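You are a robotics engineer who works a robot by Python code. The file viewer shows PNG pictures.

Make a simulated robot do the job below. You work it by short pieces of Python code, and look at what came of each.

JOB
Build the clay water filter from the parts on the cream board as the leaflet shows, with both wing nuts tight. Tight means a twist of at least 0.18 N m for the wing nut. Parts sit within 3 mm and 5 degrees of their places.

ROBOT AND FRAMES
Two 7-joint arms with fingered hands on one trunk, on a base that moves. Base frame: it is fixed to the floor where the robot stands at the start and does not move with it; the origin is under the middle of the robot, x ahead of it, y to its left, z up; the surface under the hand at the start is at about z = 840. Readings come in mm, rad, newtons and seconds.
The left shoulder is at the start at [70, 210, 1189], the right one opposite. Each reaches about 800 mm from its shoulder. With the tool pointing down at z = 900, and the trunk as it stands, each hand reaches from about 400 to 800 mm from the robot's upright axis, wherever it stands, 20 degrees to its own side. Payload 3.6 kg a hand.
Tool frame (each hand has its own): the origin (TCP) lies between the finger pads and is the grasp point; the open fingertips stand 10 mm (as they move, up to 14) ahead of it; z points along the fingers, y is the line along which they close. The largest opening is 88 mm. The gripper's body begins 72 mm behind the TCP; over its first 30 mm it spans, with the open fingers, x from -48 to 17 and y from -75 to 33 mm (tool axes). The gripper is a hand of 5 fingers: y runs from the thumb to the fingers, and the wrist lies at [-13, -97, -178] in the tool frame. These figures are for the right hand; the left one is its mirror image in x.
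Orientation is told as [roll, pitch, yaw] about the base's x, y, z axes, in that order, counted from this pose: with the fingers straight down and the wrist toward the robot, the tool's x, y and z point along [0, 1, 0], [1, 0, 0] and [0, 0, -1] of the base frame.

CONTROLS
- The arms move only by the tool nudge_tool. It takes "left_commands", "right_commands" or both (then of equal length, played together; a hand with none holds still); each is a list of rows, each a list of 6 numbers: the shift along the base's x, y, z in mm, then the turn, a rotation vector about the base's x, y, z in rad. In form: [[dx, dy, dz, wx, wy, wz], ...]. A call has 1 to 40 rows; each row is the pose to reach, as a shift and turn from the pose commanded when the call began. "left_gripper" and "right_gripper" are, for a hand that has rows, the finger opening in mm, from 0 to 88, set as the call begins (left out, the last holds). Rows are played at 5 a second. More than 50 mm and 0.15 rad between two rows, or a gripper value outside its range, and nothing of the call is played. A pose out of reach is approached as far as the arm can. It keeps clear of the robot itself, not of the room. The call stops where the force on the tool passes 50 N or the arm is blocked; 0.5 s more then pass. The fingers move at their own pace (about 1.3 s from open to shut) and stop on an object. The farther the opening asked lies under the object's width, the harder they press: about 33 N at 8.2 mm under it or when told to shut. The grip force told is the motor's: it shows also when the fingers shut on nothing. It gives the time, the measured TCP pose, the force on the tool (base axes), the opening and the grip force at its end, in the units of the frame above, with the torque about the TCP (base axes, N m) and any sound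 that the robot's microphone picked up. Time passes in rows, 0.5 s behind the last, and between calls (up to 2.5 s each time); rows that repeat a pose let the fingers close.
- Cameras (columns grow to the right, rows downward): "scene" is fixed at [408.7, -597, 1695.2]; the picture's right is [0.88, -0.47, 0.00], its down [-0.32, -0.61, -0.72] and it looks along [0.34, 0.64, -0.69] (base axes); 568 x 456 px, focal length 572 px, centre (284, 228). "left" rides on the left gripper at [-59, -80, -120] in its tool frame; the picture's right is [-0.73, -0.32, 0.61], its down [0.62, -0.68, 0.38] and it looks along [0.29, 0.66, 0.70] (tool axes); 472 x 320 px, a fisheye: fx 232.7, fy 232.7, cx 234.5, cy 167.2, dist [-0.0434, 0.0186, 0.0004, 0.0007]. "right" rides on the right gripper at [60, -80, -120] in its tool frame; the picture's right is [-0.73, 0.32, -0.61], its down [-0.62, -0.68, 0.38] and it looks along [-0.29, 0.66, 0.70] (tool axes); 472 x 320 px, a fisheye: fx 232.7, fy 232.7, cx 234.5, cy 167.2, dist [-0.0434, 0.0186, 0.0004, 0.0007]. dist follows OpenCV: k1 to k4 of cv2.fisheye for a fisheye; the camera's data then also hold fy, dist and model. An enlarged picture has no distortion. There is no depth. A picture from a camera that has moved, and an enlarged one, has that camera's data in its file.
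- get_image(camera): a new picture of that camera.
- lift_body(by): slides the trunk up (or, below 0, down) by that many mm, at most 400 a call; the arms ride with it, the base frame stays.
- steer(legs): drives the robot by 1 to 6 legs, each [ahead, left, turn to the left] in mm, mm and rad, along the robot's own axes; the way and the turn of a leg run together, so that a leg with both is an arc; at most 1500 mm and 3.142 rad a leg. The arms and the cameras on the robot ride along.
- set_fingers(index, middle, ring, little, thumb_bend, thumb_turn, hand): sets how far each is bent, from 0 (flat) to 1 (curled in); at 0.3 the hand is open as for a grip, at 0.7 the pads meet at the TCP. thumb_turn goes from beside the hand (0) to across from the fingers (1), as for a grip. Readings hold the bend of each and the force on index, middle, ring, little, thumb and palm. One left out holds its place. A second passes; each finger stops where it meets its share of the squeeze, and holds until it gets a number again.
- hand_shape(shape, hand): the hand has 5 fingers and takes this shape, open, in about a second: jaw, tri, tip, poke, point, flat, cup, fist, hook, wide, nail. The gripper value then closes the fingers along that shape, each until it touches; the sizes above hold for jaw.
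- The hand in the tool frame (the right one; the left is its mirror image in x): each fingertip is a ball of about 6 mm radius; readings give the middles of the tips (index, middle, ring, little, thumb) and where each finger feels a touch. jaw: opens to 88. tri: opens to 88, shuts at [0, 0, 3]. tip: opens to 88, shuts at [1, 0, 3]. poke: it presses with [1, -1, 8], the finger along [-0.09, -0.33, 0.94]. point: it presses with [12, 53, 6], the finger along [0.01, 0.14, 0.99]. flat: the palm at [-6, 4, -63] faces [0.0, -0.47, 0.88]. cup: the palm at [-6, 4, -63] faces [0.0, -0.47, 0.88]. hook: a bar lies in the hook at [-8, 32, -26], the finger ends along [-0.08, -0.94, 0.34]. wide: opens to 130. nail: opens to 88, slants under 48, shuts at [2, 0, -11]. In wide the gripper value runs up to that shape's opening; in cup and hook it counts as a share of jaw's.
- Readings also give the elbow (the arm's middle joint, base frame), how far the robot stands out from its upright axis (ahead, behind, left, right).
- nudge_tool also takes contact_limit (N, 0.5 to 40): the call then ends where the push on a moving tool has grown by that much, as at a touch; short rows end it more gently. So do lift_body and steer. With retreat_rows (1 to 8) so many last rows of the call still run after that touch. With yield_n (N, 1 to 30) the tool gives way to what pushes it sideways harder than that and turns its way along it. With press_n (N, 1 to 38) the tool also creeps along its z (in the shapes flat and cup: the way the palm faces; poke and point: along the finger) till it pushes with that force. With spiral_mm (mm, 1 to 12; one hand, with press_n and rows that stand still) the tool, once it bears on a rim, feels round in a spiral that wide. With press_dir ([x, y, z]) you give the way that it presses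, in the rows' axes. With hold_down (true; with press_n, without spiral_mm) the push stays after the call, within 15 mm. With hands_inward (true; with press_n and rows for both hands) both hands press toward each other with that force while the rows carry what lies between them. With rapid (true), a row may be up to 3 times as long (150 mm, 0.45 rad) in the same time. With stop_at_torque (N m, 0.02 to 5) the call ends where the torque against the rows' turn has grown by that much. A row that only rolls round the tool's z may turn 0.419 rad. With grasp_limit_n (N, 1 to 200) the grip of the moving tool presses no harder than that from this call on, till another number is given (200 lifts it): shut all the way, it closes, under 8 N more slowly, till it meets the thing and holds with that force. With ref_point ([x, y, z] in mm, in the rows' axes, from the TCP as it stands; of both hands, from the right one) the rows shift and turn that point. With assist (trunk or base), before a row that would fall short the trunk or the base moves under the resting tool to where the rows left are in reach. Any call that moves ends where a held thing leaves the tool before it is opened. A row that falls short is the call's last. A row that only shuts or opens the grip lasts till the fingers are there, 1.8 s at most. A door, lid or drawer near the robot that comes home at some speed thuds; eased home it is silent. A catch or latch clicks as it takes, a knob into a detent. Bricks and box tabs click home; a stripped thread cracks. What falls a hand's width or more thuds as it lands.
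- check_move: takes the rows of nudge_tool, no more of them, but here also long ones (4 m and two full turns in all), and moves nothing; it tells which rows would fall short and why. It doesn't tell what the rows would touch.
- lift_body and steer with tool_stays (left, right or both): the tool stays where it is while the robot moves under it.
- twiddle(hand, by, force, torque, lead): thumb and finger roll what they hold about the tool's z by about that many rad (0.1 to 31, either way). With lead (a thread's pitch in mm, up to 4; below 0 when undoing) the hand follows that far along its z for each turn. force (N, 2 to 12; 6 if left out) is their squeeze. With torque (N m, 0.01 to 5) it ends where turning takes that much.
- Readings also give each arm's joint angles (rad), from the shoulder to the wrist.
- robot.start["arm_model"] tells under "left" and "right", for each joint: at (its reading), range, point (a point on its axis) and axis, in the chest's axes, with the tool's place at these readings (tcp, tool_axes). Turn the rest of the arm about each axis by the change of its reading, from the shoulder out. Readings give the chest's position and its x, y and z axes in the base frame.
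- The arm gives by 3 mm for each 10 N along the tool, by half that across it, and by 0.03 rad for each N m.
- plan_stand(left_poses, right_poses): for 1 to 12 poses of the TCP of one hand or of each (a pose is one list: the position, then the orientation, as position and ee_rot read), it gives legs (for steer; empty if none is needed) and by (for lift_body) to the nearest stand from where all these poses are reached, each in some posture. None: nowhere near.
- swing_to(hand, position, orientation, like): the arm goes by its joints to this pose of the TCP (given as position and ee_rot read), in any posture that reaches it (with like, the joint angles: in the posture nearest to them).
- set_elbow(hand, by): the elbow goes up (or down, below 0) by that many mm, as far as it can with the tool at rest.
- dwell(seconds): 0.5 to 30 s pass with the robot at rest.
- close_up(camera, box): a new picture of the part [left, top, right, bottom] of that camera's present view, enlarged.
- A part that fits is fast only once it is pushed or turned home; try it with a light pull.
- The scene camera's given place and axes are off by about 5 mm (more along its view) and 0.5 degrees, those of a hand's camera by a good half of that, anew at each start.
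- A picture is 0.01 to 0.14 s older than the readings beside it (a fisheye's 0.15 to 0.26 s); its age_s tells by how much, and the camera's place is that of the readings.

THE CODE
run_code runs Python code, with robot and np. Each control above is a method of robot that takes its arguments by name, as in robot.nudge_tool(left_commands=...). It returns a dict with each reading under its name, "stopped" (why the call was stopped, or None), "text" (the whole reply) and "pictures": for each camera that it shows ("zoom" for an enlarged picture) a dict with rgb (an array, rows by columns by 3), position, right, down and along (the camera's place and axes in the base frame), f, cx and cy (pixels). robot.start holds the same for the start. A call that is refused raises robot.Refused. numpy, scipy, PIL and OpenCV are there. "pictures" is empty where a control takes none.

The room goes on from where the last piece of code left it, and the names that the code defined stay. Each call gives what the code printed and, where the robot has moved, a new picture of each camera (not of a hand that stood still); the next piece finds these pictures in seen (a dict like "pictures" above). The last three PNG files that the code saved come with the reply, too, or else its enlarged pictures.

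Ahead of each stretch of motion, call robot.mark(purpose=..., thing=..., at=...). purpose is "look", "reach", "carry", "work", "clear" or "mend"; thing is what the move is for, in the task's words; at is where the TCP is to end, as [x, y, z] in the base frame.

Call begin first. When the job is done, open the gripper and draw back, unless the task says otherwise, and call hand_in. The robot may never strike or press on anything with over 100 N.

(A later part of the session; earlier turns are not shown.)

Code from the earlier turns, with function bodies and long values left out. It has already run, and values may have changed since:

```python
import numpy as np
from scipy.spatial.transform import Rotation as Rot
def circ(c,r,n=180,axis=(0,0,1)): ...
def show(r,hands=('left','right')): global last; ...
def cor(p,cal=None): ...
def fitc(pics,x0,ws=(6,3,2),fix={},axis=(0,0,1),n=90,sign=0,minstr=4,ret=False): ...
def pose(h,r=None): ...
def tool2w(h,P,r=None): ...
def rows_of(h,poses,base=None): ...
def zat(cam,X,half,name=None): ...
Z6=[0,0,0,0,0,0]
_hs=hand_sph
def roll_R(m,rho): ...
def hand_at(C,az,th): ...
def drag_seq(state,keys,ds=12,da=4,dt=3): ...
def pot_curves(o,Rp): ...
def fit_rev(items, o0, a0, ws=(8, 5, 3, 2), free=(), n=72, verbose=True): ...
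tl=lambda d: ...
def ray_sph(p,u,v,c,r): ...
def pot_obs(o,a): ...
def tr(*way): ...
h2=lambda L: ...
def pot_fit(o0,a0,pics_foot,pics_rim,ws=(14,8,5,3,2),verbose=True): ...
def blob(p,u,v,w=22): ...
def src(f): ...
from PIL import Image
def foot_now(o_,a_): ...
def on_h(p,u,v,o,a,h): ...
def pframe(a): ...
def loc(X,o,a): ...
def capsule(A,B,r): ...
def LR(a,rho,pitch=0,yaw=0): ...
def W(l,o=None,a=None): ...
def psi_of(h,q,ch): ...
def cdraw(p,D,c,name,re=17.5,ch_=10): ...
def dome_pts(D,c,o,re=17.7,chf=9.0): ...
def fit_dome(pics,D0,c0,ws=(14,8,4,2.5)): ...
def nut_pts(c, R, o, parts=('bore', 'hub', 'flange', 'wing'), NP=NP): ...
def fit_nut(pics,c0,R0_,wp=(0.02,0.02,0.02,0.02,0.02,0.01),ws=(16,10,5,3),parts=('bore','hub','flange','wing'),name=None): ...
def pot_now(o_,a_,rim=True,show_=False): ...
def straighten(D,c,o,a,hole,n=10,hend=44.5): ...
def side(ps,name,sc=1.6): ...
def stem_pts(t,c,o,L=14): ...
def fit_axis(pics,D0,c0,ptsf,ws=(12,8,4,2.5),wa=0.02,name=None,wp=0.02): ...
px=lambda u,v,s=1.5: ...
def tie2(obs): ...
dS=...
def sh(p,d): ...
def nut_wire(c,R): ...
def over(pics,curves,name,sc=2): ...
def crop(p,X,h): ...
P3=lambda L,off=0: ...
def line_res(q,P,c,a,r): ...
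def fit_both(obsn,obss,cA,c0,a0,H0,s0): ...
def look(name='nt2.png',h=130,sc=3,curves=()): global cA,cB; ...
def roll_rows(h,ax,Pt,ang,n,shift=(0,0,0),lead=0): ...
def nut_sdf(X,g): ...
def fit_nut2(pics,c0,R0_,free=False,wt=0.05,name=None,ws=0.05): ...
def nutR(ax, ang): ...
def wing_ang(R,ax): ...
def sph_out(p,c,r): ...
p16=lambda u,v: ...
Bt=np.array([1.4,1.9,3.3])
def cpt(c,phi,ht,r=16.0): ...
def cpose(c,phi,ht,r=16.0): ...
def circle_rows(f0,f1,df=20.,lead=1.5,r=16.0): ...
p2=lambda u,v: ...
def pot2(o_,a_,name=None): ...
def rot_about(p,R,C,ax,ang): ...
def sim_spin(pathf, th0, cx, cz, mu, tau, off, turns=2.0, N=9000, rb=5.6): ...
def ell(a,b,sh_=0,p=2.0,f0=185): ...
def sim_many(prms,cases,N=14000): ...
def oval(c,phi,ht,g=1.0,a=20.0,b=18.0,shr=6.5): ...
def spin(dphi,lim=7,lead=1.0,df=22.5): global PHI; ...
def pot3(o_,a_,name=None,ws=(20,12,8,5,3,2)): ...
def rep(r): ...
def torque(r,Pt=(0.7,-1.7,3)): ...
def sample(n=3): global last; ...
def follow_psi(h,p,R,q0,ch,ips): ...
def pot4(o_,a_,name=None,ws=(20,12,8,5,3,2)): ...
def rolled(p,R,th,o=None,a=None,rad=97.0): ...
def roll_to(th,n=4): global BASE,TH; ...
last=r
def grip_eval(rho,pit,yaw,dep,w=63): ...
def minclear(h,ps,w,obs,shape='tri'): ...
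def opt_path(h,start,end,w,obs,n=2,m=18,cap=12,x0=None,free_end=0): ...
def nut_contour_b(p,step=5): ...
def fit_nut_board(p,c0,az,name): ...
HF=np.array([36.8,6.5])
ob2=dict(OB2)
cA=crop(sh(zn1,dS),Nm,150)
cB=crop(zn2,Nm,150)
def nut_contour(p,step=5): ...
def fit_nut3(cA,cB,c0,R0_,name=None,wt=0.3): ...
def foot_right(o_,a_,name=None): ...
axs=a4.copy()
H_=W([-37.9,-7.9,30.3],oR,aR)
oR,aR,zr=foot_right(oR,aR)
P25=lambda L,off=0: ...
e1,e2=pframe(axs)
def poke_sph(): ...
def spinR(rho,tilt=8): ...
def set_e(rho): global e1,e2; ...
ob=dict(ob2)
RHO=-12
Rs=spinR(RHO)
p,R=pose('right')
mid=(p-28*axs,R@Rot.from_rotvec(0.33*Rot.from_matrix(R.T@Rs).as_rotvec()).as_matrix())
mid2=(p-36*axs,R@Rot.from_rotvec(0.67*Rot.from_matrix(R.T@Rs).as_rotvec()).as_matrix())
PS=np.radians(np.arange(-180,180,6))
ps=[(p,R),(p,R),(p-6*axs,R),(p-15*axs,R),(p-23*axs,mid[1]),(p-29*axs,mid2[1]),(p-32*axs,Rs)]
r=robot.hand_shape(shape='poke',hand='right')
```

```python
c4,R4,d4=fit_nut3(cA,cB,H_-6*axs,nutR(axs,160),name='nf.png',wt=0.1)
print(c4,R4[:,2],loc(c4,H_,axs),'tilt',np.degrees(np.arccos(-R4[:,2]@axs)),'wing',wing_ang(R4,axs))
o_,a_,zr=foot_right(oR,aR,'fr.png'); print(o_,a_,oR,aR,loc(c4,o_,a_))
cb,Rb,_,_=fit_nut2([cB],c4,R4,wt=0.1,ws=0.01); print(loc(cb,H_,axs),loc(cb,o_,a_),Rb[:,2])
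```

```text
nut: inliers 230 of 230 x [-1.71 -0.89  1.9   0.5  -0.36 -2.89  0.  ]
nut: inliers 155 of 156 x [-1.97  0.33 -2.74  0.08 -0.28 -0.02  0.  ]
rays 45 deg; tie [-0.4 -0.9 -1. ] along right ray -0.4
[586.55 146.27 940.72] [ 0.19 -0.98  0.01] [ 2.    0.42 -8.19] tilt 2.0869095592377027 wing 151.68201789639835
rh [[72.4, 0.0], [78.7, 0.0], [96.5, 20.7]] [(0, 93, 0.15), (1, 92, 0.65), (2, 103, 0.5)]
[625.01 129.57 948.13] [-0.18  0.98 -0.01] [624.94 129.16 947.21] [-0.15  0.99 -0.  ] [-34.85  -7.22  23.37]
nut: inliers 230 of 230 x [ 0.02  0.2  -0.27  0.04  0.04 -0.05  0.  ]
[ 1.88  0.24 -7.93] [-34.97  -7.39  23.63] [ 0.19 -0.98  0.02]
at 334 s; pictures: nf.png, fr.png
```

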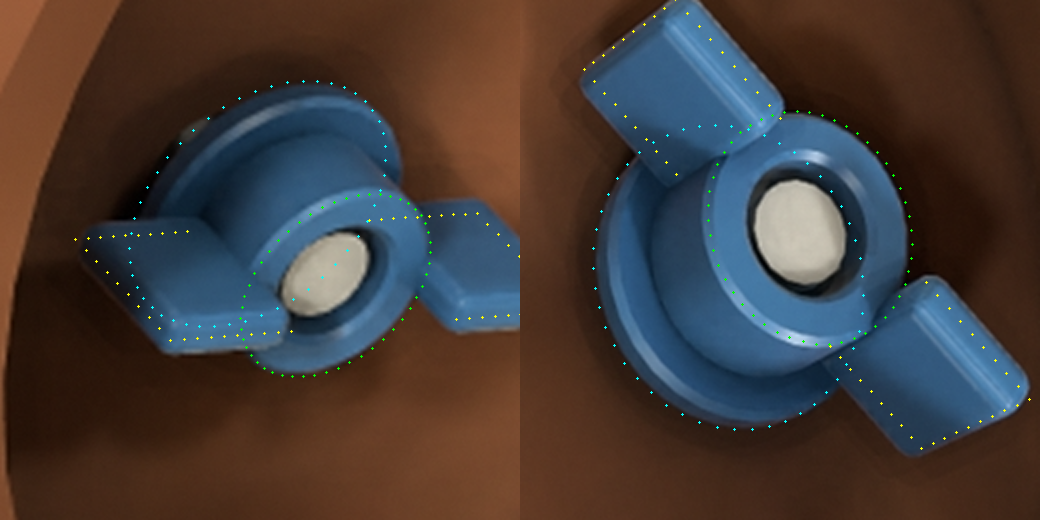

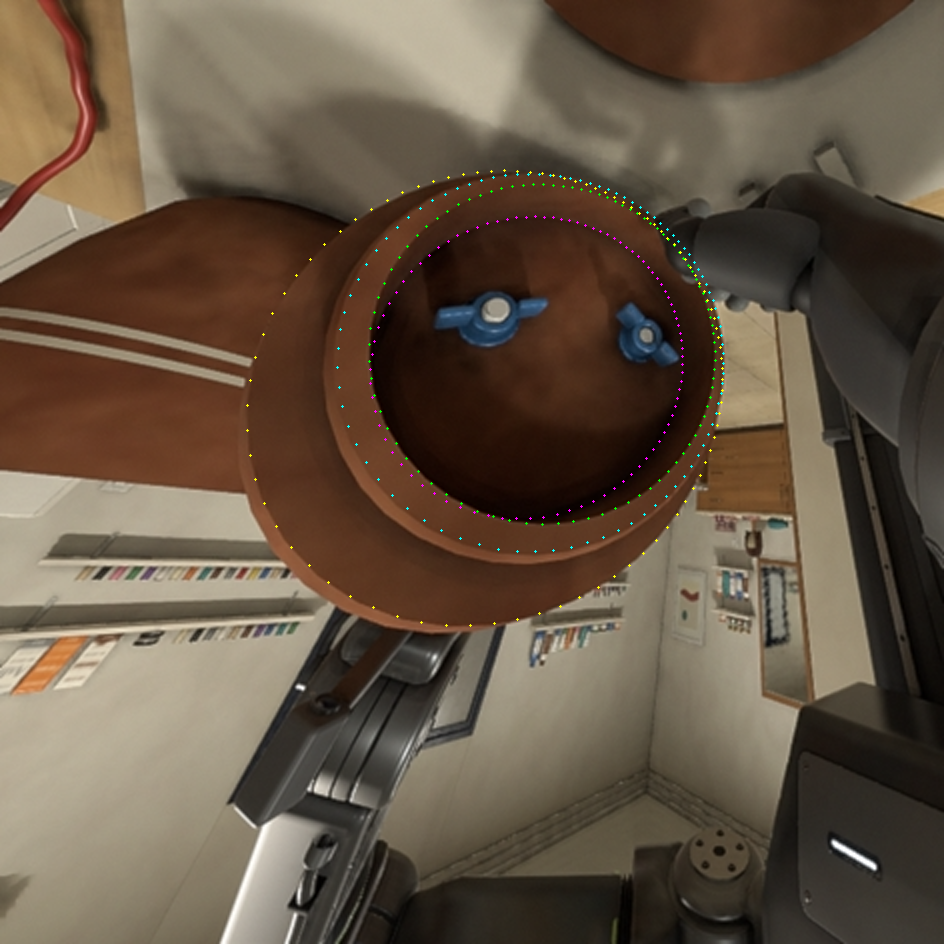

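```python
axs=np.array([-0.18,0.984,-0.005]); axs/=np.linalg.norm(axs); set_e(RHO); cN=c4.copy()
p,R=pose('right'); B0=p+R@np.array(Bt)
PHI=125.0
pts=[B0+(oval(cN,PHI,30)-B0)*t for t in (0.5,1)]+[oval(cN,PHI,20),oval(cN,PHI-8,12)]
ph=np.arange(PHI-22.5,PHI-585.1,-22.5)
pts+=[oval(cN,f,10-1.3*max(0,(70-f))/360) for f in ph]
rows=[[*map(float,q-B0),0,0,0] for q in pts]; print(len(rows),loc(B0,cN,axs))
print(robot.check_move(right_commands=rows)['text'])
robot.mark(purpose='work',thing='second wing nut',at=list(map(float,pts[-1]-R@np.array(Bt))))
r=robot.nudge_tool(right_commands=rows,contact_limit=7.5); show(r); rep(r); PHI=ph[-1]
def where():
    B=tool2w('right',last['right_fingertips'][0])[0]; v=B-cN; print('PHI',PHI%360,'ball',np.round([v@e1,v@e2,-v@axs],1),np.degrees(np.arctan2(v@e2,v@e1))%360)
where(); look('nt2.png',130,3)
```

```text
30 [  3.19  -4.22 -43.93]
every row is in reach
right fingertips at the last pose, as now bent (base frame): [[570.0, 135.0, 950.0], [570.0, 97.0, 966.0], [559.0, 88.0, 972.0], [549.0, 83.0, 977.0], [585.0, 101.0, 958.0]]
t 343.6 stopped: None
left pos [569.8, 241.6, 941.5] rot [-0.59, 0.901, 0.504] F [-1.2, 0.0, -0.4] M [-0.16, -0.03, -0.08] w 37.4 gf 26.0
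   q [1.669, 0.721, -2.334, 1.869, 1.653, -0.415, 1.911] ff [12.9, 13.7, 0.0, 0.1, 26.9, 0.0]
right pos [570.7, 134.3, 956.3] rot [-1.01, 1.318, -2.411] F [-0.5, -0.5, -2.1] M [-0.03, 0.03, 0.04] w 0.0 gf 0.0
   q [1.316, 0.689, -1.897, 1.595, 2.286, -0.803, 1.909] ff [1.6, 0.1, 0.1, 0.0, 0.1, 0.0]
TEXT: right joints allow a turn about the tool's z of: [0.873, -1.222]
L [-1.2, 0.0, -0.4] M [-0.16, -0.03, -0.08] | R [-0.5, -0.5, -2.1] M [-0.03, 0.03, 0.04] ff [1.6, 0.1, 0.1, 0.0, 0.1, 0.0] w 0.0 gf 0.0
  tips [[0.9, 3.4, 2.4], [-8.1, -2.7, -40.3], [6.0, -2.8, -35.3]] touch [[4.8, -0.3, 0.2], None, None, None, None]
PHI 260.0 ball [ -9.5 -18.9   7.1] 243.29421853158323
at 344 s; pictures: scene, right, nt2.png
```

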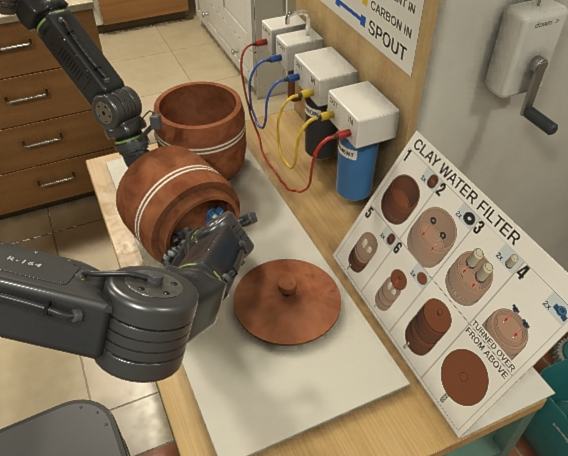

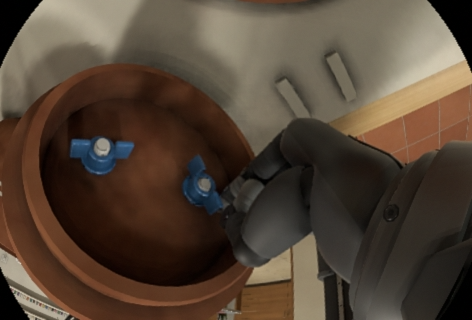

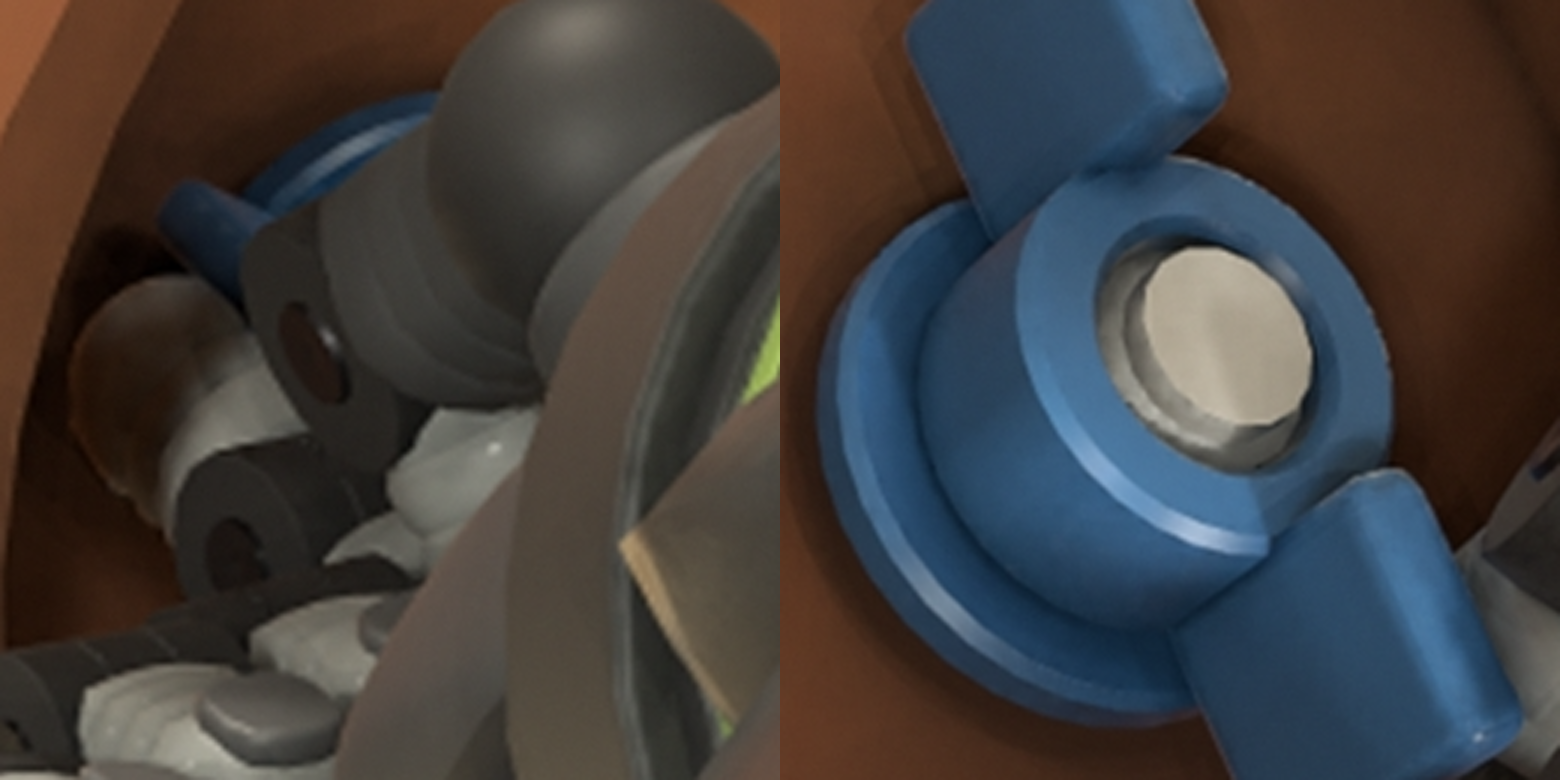

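```python
def nut_now(ang,name='nf.png'):
    cb,Rb,_,_=fit_nut2([cB],cN+2*axs,nutR(axs,ang),wt=0.3,ws=0.02)
    over([cB],[circ(cb+12*Rb[:,2],8.8,50,Rb[:,2]),circ(cb,11.9,50,Rb[:,2]),circ(cb+14*Rb[:,2],4,30,Rb[:,2]),circ(cb+16*Rb[:,2],4,30,Rb[:,2]),nut_wire(cb,Rb)[-1]],name,3)
    print('nut',loc(cb,cN,axs),loc(cb,oR,aR),Rb[:,2],'wing',wing_ang(Rb,axs)); return cb,Rb
cb,Rb=nut_now(125)
```

```text
nut: inliers 200 of 200 x [ 1.17 -0.19  0.03  0.36  0.04  1.69  0.  ]
nut [-0.51  1.07  1.97] [-35.91  -5.4   24.72] [ 0.19 -0.98  0.02] wing 129.85489103999487
at 344 s; pictures: nf.png
```

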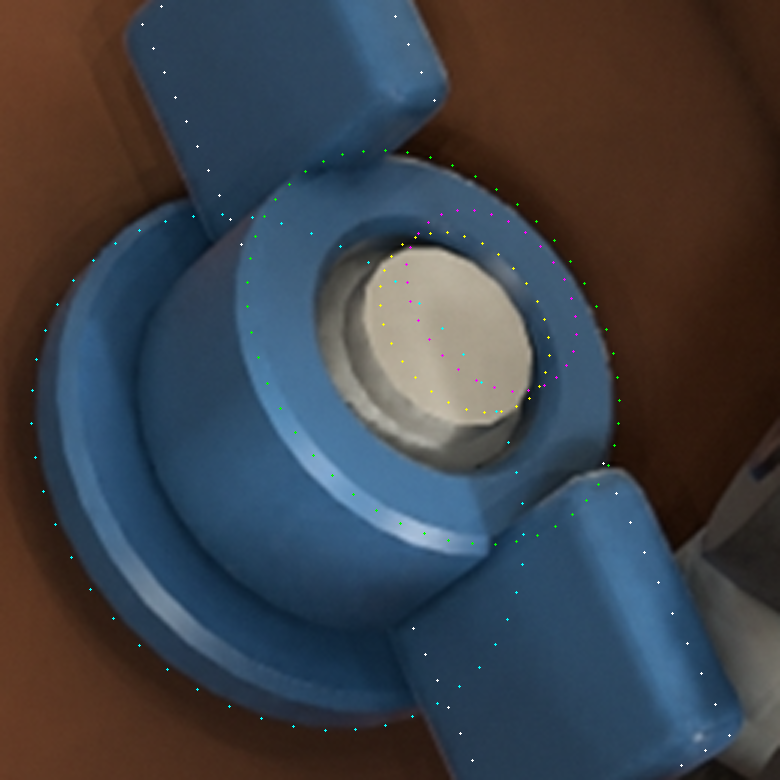

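```python
r=spin(540,lim=6.5,lead=1.0); rep(r); where(); look('nt2.png',130,3); cb,Rb=nut_now(130)
```

```text
t 351.4 stopped: None
left pos [570.1, 241.8, 941.6] rot [-0.591, 0.9, 0.508] F [0.3, -1.2, 0.4] M [-0.13, 0.02, -0.09] w 37.1 gf 25.9
   q [1.67, 0.721, -2.334, 1.869, 1.651, -0.415, 1.913] ff [12.2, 13.5, 0.1, 0.0, 26.2, 0.0]
right pos [602.2, 140.3, 933.1] rot [-1.01, 1.317, -2.411] F [0.9, -0.9, 2.1] M [-0.03, 0.03, -0.01] w 0.0 gf 0.0
   q [1.255, 0.583, -1.855, 1.377, 2.339, -0.874, 1.808] ff [1.8, 0.1, 0.0, 0.0, 0.0, 0.1]
TEXT: right joints allow a turn about the tool's z of: [0.698, -2.793]
-1000.0 [18.54 -5.25 -8.22] -15.805427214076081 [3.6, -3.3, 0.1] [0.0, 5.0, -1.1]
L [0.3, -1.2, 0.4] M [-0.13, 0.02, -0.09] | R [0.9, -0.9, 2.1] M [-0.03, 0.03, -0.01] ff [1.8, 0.1, 0.0, 0.0, 0.0, 0.1] w 0.0 gf 0.0
  tips [[3.6, -3.3, 0.1], [-8.1, -2.7, -40.3], [6.0, -2.8, -35.3]] touch [[0.0, 5.0, -1.1], None, None, None, None]
PHI 80.0 ball [ 3.  19.   8.2] 81.19457278592391
nut: inliers 67 of 67 x [-2.17  2.94 -3.6  -0.03 -0.28 -2.16  0.  ]
nut [-0.86 -3.55  5.6 ] [-36.36 -10.03  28.32] [ 0.19 -0.98 -0.01] wing 123.814395698674
at 351 s; pictures: scene, right, nt2.png, nf.png
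```

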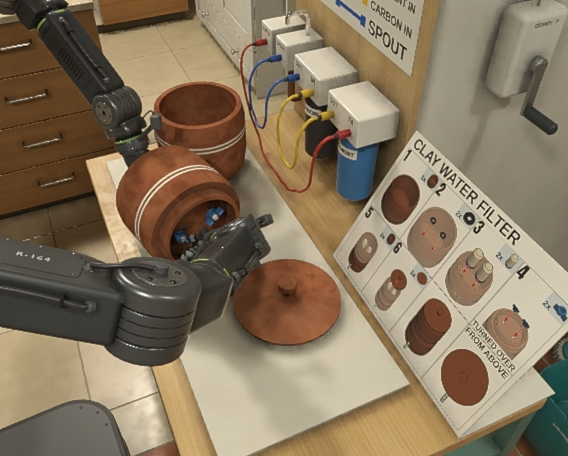

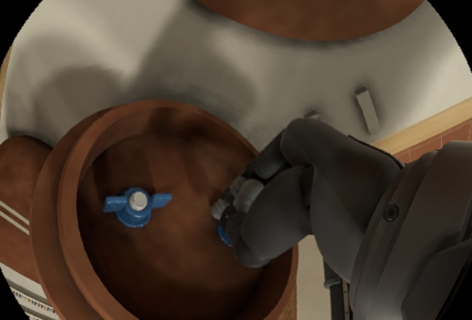

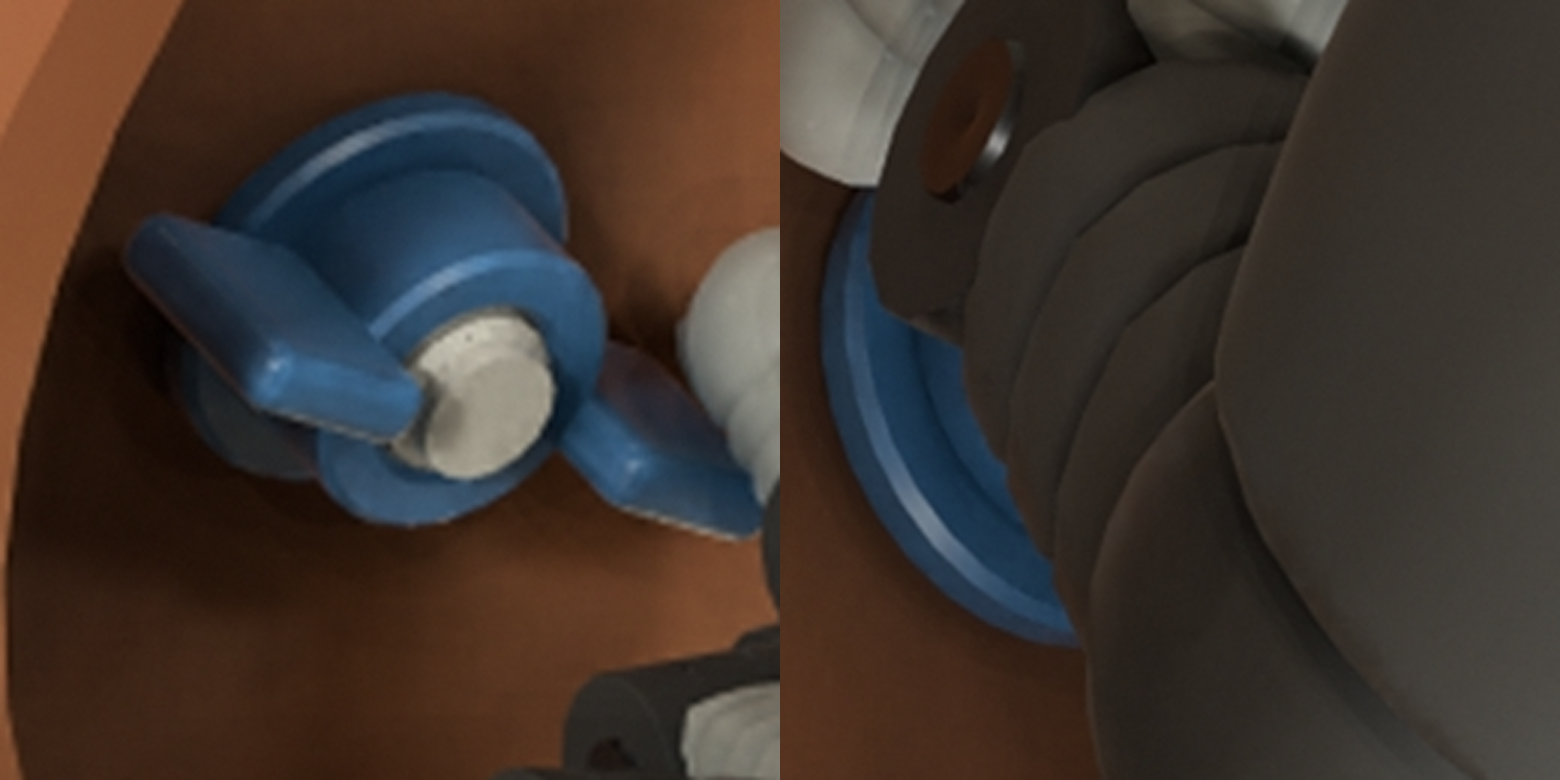

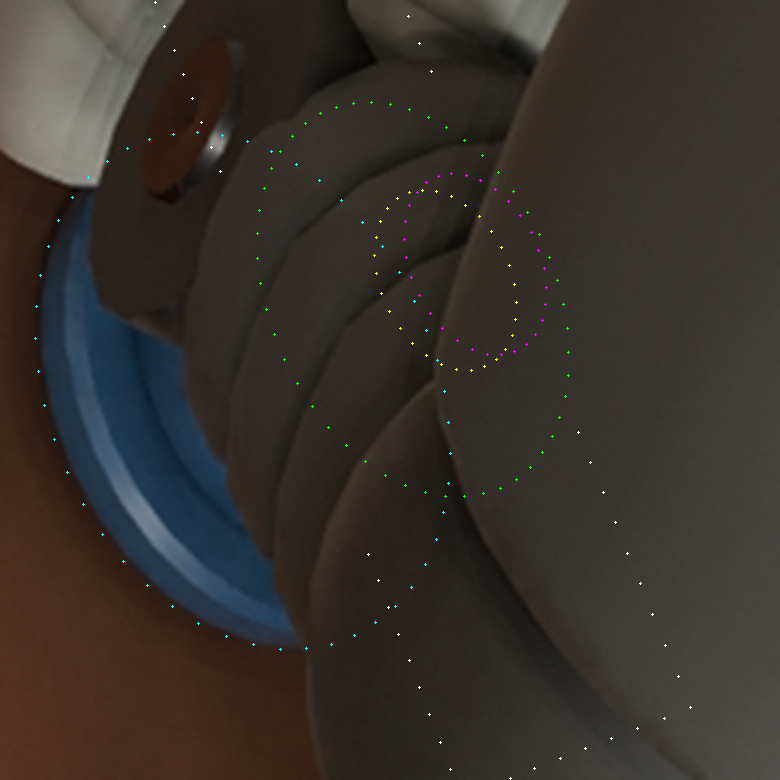

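```python
r=spin(337.5,lim=6.0,lead=0.5); rep(r); where(); look('nt2.png',130,3)
```

```text
t 356.4 stopped: None
left pos [570.1, 241.7, 941.4] rot [-0.59, 0.898, 0.503] F [-1.2, 0.1, 0.5] M [-0.12, -0.01, -0.06] w 36.8 gf 26.0
   q [1.674, 0.721, -2.334, 1.873, 1.649, -0.417, 1.916] ff [12.4, 12.9, 0.1, 0.0, 25.7, 0.1]
right pos [601.8, 139.9, 940.3] rot [-1.015, 1.318, -2.415] F [0.0, 0.0, -0.1] M [0.0, 0.05, -0.01] w 0.0 gf 0.1
   q [1.274, 0.592, -1.859, 1.398, 2.339, -0.876, 1.826] ff [0.0, 0.1, 0.1, 0.0, 0.0, 0.0]
TEXT: right joints allow a turn about the tool's z of: [0.698, -2.793]
Traceback (most recent call last):
  File "code253", line 1, in <module>
    r=spin(337.5,lim=6.0,lead=0.5); rep(r); where(); look('nt2.png',130,3)
  File "code191", line 7, in spin
    B=tool2w('right',r['right_fingertips'][0])[0]; L=loc(B,cN,axs); print(PHI,L,np.degrees(np.arctan2(L[1],L[0])),r['right_fingertips'][0],r['right_touch'][0]); return r
                                                                                                                                           ~^^^^^^^^^^^^^^^
KeyError: 'right_touch'
at 356 s; pictures: scene, right
```

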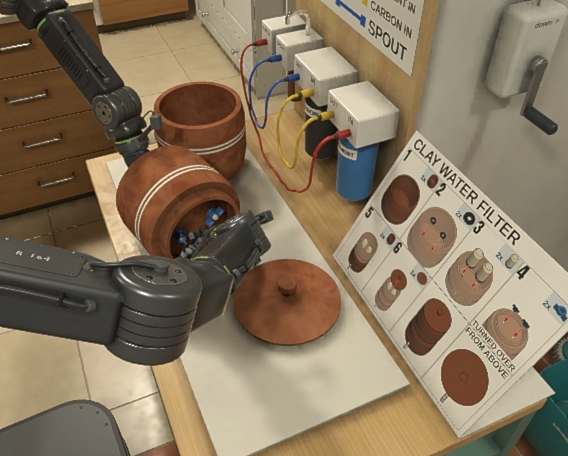

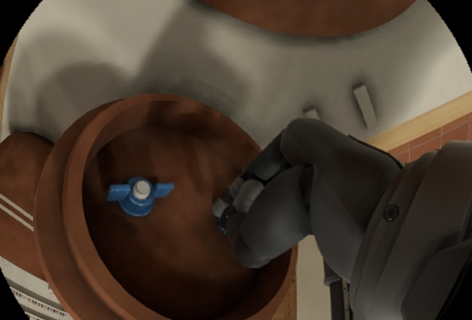

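```python
where(); look('nt2.png',130,3)
for ang in (20,65,110,155):
    ca_,Ra_,x_a,_=fit_nut2([cA],cN+5*axs,nutR(axs,ang),wt=0.3,ws=0.05); print(ang,loc(ca_,cN,axs),wing_ang(Ra_,axs))
```

```text
PHI 102.5 ball [-0.9 16.   6.6] 93.21895244213171
nut: inliers 51 of 111 x [ 1.17  0.82  1.59 -4.7  -1.06 -3.29  0.  ]
20 [0.82 1.17 3.41] 10.998237319084488
nut: inliers 34 of 111 x [29.34 31.66 37.9  -1.72  4.25  3.13  0.  ]
65 [-16.3   39.97 -32.9 ] 73.57786006649137
nut: inliers 106 of 111 x [-0.87 -1.16 -1.49  0.02 -0.34 -2.21  0.  ]
110 [ 1.39 -0.42  6.49] 103.67649071068985
nut: inliers 87 of 111 x [ -0.61  -0.86  -0.51   0.09  -0.55 -10.33   0.  ]
155 [0.92 0.52 5.51] 125.39072235151352
at 356 s; pictures: nt2.png
```

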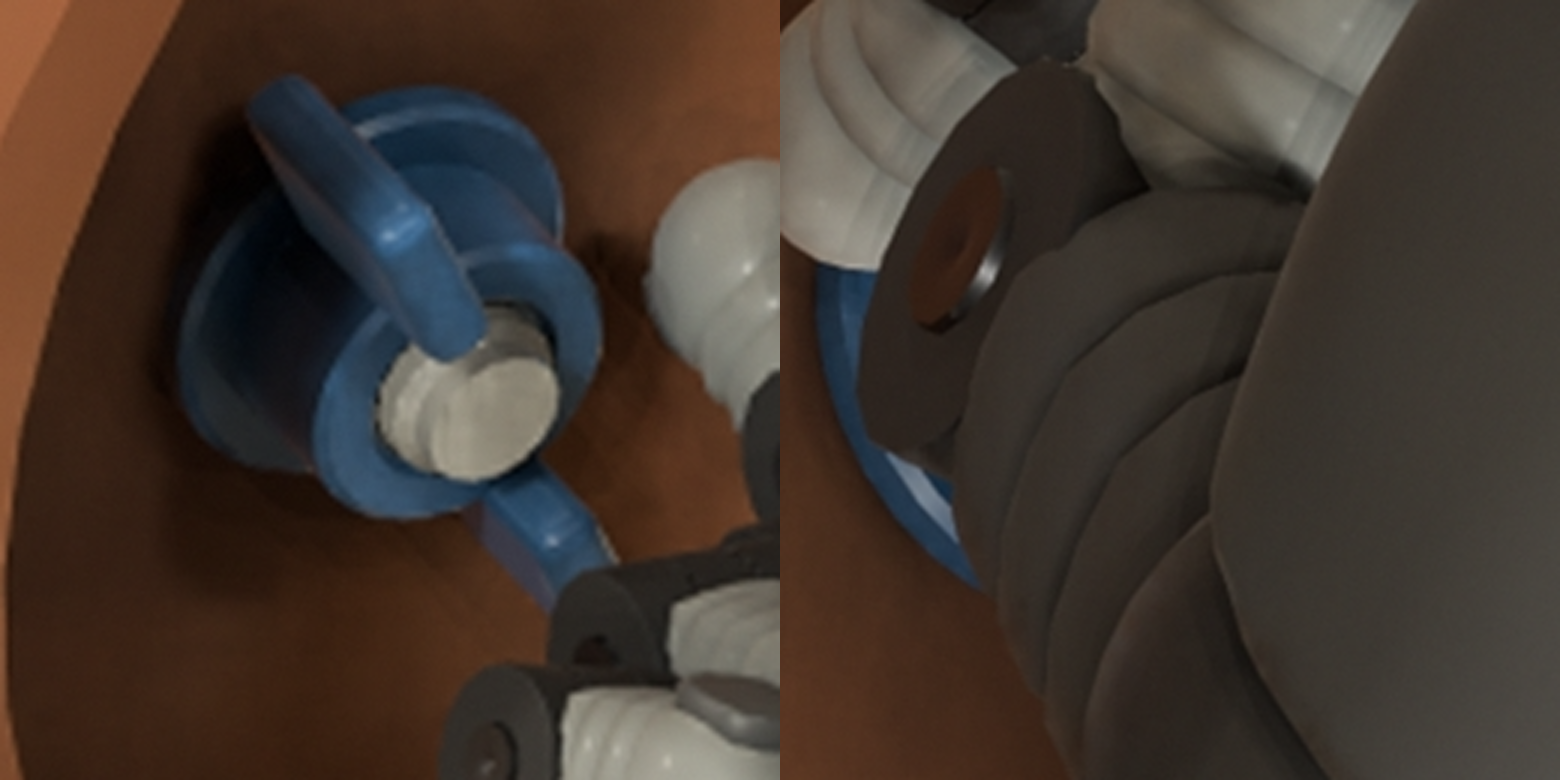

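```python
def spin(dphi,lim=7,lead=1.0,df=22.5,shrink=0.0):
    global PHI
    ph=np.arange(PHI-df,PHI-dphi-0.1,-df); z3=np.zeros(3); rows=[]
    for f in ph:
        v=oval(z3,f,0); v=v*(1-shrink*min(1,(PHI-f)/45)/np.linalg.norm(v))+axs*lead*(PHI-f)/360
        rows.append([*map(float,v-oval(z3,PHI,0)),0,0,0])
    r=robot.nudge_tool(right_commands=rows,contact_limit=lim); show(r); PHI=ph[-1]; return r
cN=cN+5.5*axs
r=spin(135,lim=5.5,lead=0,df=15,shrink=1.0); rep(r); where(); look('nt2.png',130,3)
```

```text
t 358.9 stopped: None
left pos [570.0, 241.1, 941.4] rot [-0.592, 0.9, 0.502] F [-0.3, -2.0, 1.4] M [-0.18, 0.0, -0.13] w 36.8 gf 26.2
   q [1.674, 0.723, -2.332, 1.874, 1.653, -0.417, 1.911] ff [12.3, 13.0, 0.1, 0.1, 26.4, 0.0]
right pos [575.1, 135.8, 932.4] rot [-1.008, 1.317, -2.41] F [2.3, 0.3, -1.8] M [-0.04, 0.02, 0.02] w 0.0 gf 0.0
   q [1.281, 0.648, -1.911, 1.52, 2.318, -0.792, 1.848] ff [2.7, 0.0, 0.0, 0.1, 0.0, 0.1]
TEXT: right joints allow a turn about the tool's z of: [0.698, -2.793]
L [-0.3, -2.0, 1.4] M [-0.18, 0.0, -0.13] | R [2.3, 0.3, -1.8] M [-0.04, 0.02, 0.02] ff [2.7, 0.0, 0.0, 0.1, 0.0, 0.1] w 0.0 gf 0.0
  tips [[0.8, 2.8, 3.0], [-8.1, -2.7, -40.3], [6.0, -2.8, -35.3]] touch [[-0.9, 0.2, 2.7], None, None, None, None]
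PHI 327.5 ball [ 13.1 -11.5  11.1] 318.8859561526933
at 359 s; pictures: scene, right, nt2.png
```

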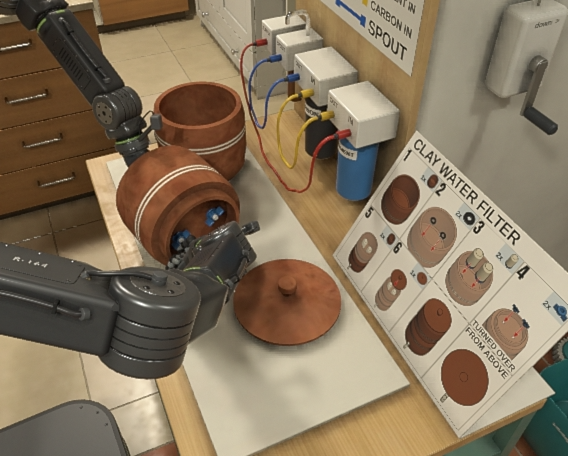

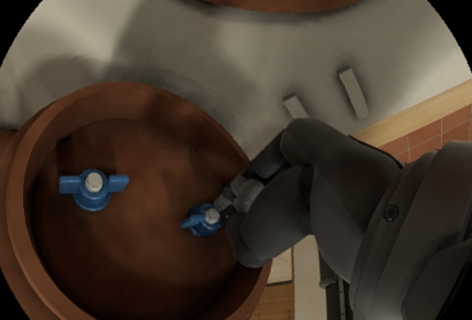

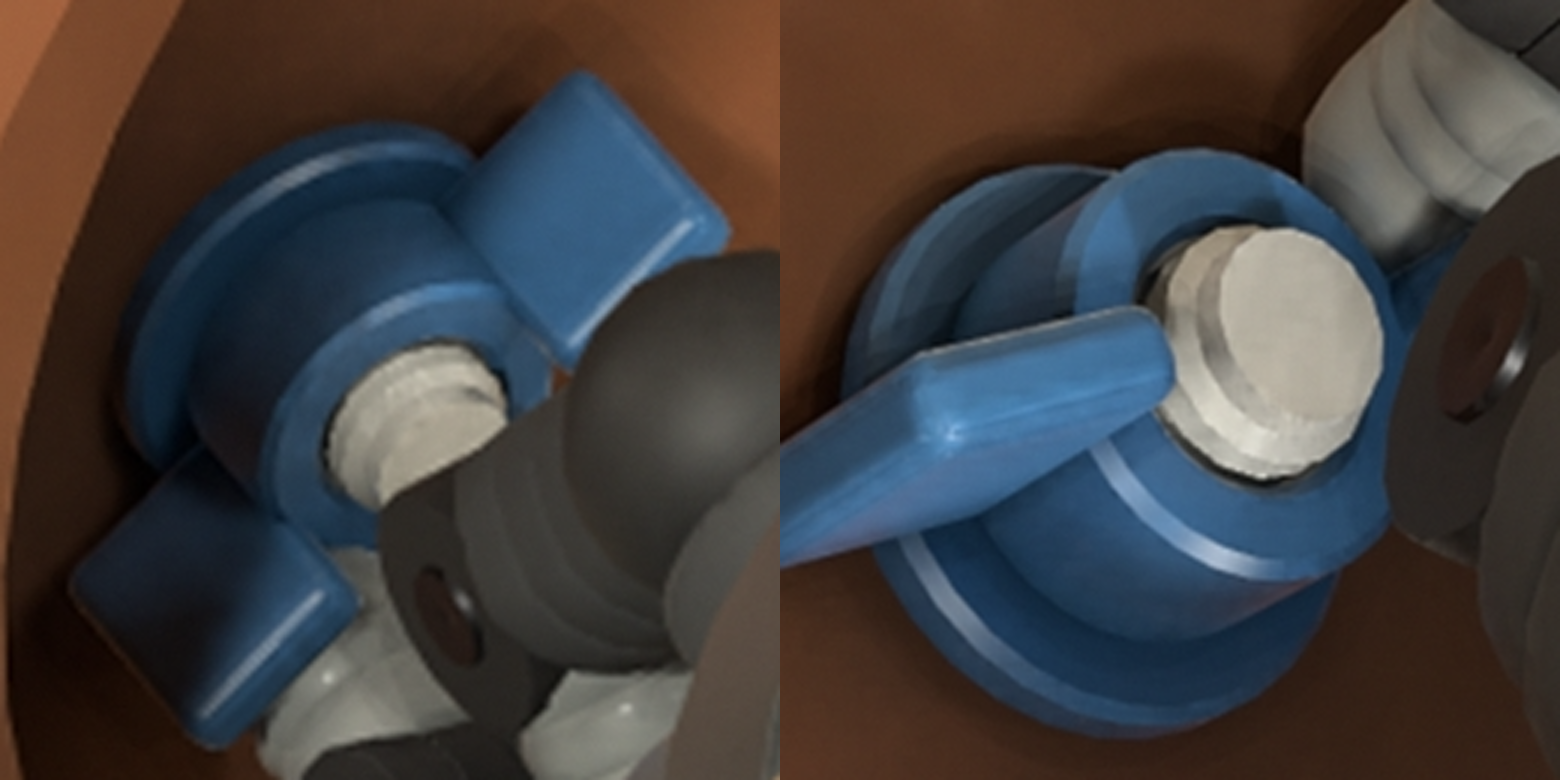

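```python
def stem_fit(pic,c0,ang,name):
    cb,Rb,_,_=fit_nut2([pic],c0,nutR(axs,ang),wt=0.3,ws=0.02); n=Rb[:,2]
    best=[]
    for h0 in (15.5,16.5):
        x,info=fitc([pic],[*(cb+h0*n),3.9],ws=(5,3,2),fix={3:3.9},axis=n,n=40)
        q=cor(pic); d=x[:3]-q['position']; d/=np.linalg.norm(d); t=np.linalg.lstsq(np.stack([n,-d],1),q['position']-cb,rcond=None)[0]; best.append((round(t[0],2),info))
    print('nut',cb,loc(cb,oR,aR),n,'wing',wing_ang(Rb,axs),'stem',best)
    over([pic],[circ(cb+12*n,8.8,50,n),circ(cb,11.9,50,n),circ(cb+best[0][0]*n,3.9,30,n),nut_wire(cb,Rb)[-1]],name,3); return cb,Rb
cb,Rb=stem_fit(cB,cN,17,'s1.png')
Xf=W([*HF,30],oR,aR); zf=crop(zat('right',Xf-8*axs,40),Xf-8*axs,130); cf,Rf=stem_fit(zf,Xf,30,'s2.png')
side([np.array(Image.open('s1.png')),np.array(Image.open('s2.png'))],'s1.png',1); import os; os.remove('s2.png')
```

```text
nut: inliers 136 of 140 x [-3.19 -0.3   0.46  0.38 -0.96  6.23  0.  ]
nut [582.73 150.69 939.48] [-38.45  -7.71  27.71] [ 0.15 -0.99 -0.03] wing 34.82624961041499 stem [(np.float64(15.03), [(37, 0.03)]), (np.float64(16.19), [(14, 0.1)])]
nut: inliers 223 of 223 x [-0.59  1.36  0.23  0.01  0.36  0.48  0.  ]
nut [655.63 163.96 954.56] [35.61  7.38 29.73] [ 0.2  -0.98  0.01] wing 31.36818598166583 stem [(np.float64(15.72), [(33, 0.05)]), (np.float64(16.48), [(36, 0.02)])]
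at 359 s; pictures: s1.png
```

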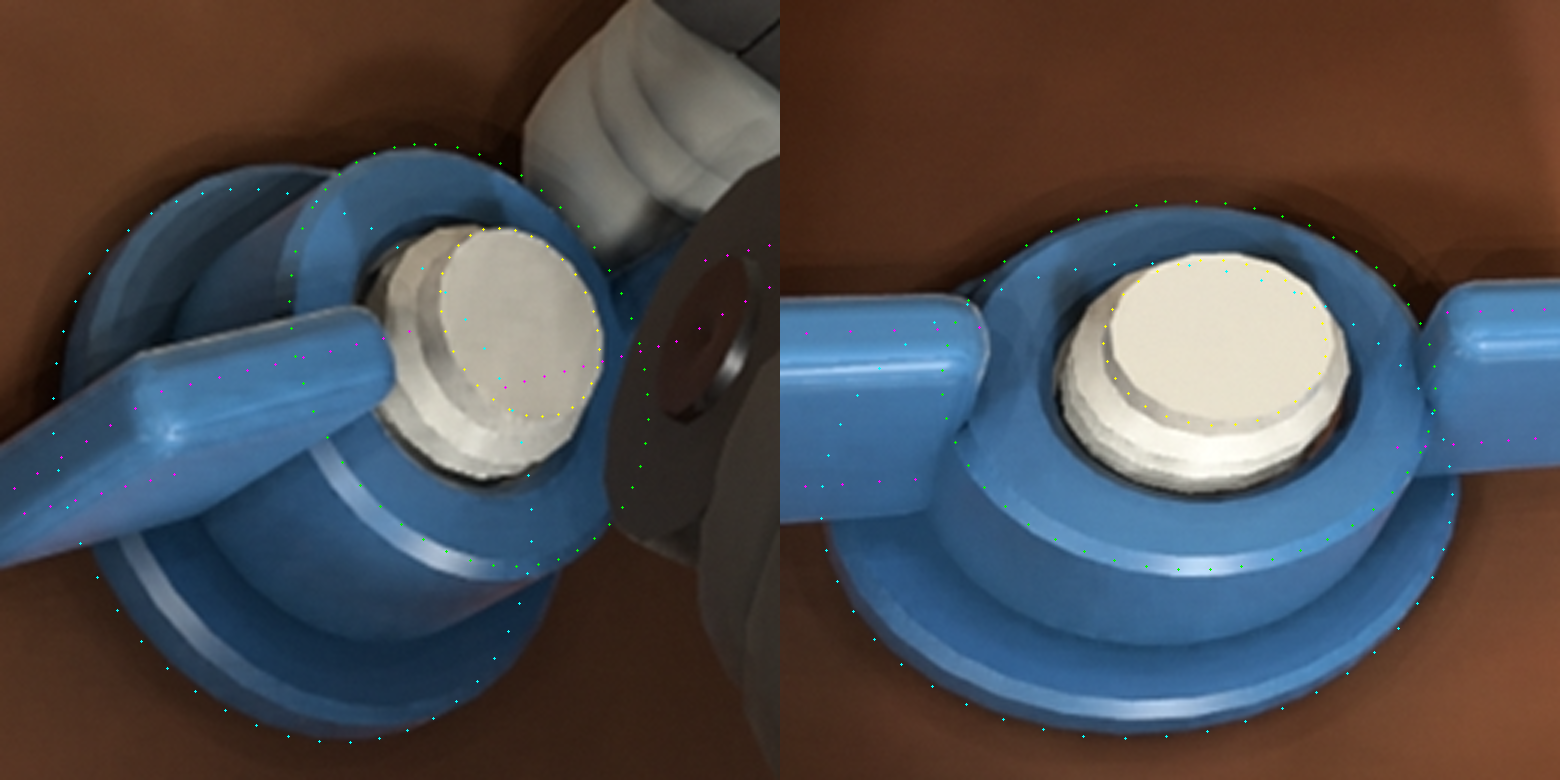

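```python
def spin(dphi,lim=7,lead=1.0,df=22.5,shrink=0.0,s0=0.0):
    global PHI
    ph=np.arange(PHI-df,PHI-dphi-0.1,-df); z3=np.zeros(3); rows=[]
    f0=lambda f,s:oval(z3,f,0)*(1-s/np.linalg.norm(oval(z3,f,0)))
    for f in ph:
        v=f0(f,s0+(shrink-s0)*min(1,(PHI-f)/45))+axs*lead*(PHI-f)/360
        rows.append([*map(float,v-f0(PHI,s0)),0,0,0])
    r=robot.nudge_tool(right_commands=rows,contact_limit=lim); show(r); PHI=ph[-1]; return r
r=spin(315,lim=6.5,lead=0.8,df=22.5,shrink=0.8,s0=1.0); rep(r); where(); look('nt2.png',130,3)
```

```text
t 363.5 stopped: None
left pos [570.1, 241.2, 941.2] rot [-0.588, 0.9, 0.508] F [-0.6, -1.1, -0.1] M [-0.11, 0.02, 0.0] w 36.1 gf 26.3
   q [1.672, 0.719, -2.335, 1.871, 1.646, -0.415, 1.92] ff [12.2, 13.3, 0.1, 0.1, 26.2, 0.1]
right pos [588.4, 136.7, 922.9] rot [-1.008, 1.317, -2.41] F [2.3, -0.2, -1.9] M [-0.02, -0.03, -0.01] w 0.0 gf 0.0
   q [1.248, 0.602, -1.888, 1.426, 2.335, -0.824, 1.806] ff [2.6, 0.0, 0.1, 0.0, 0.0, 0.0]
TEXT: right joints allow a turn about the tool's z of: [0.698, -2.793]
L [-0.6, -1.1, -0.1] M [-0.11, 0.02, 0.0] | R [2.3, -0.2, -1.9] M [-0.02, -0.03, -0.01] ff [2.6, 0.0, 0.1, 0.0, 0.0, 0.0] w 0.0 gf 0.0
  tips [[2.6, 0.8, 3.3], [-8.1, -2.7, -40.3], [6.0, -2.8, -35.3]] touch [[-3.5, 2.2, 0.8], None, None, None, None]
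PHI 12.5 ball [19.2  4.8 12.1] 14.139617343864941
at 364 s; pictures: scene, right, nt2.png
```

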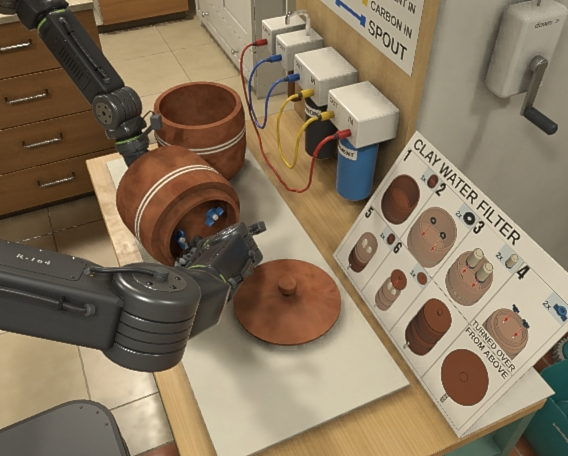

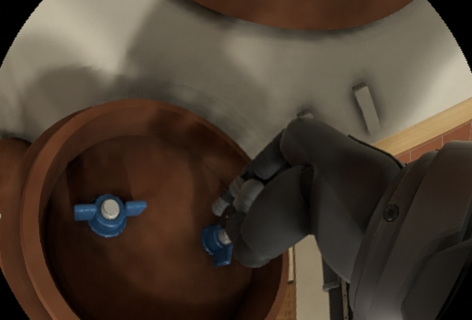

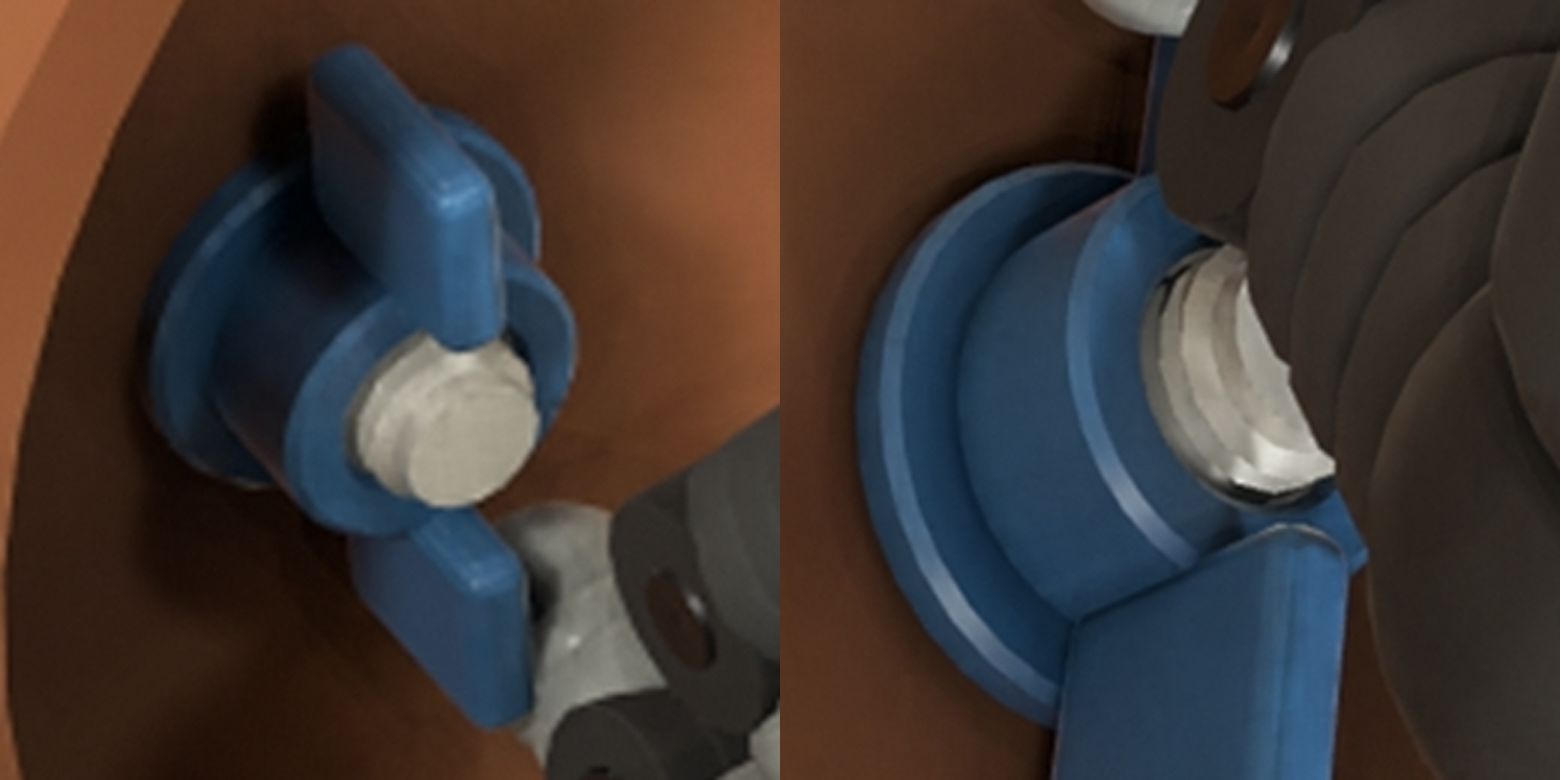

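```python
cb,Rb=stem_fit(cA,cN,82,'s1.png')
zf=crop(sh(zat('scene',Xf-8*axs,20),dS),Xf-8*axs,130); cf,Rf=stem_fit(zf,Xf,30,'s2.png')
side([np.array(Image.open('s1.png')),np.array(Image.open('s2.png'))],'s1.png',1); os.remove('s2.png')
```

```text
nut: inliers 108 of 108 x [-1.4  -0.25 -1.6   0.18 -0.24  1.44  0.  ]
nut [585.32 153.25 939.27] [-35.5   -7.91  29.85] [ 0.19 -0.98 -0.01] wing 86.12435583527859 stem [(np.float64(15.78), [(35, 0.03)]), (np.float64(15.78), [(35, 0.03)])]
nut: inliers 220 of 220 x [1.1  2.55 0.08 0.4  0.   0.63 0.  ]
nut [656.45 164.28 956.44] [36.48  9.26 29.92] [ 0.19 -0.98 -0.01] wing 31.816692947828937 stem [(np.float64(15.42), [(31, 0.1)]), (np.float64(16.19), [(40, 0.02)])]
at 364 s; pictures: s1.png
```

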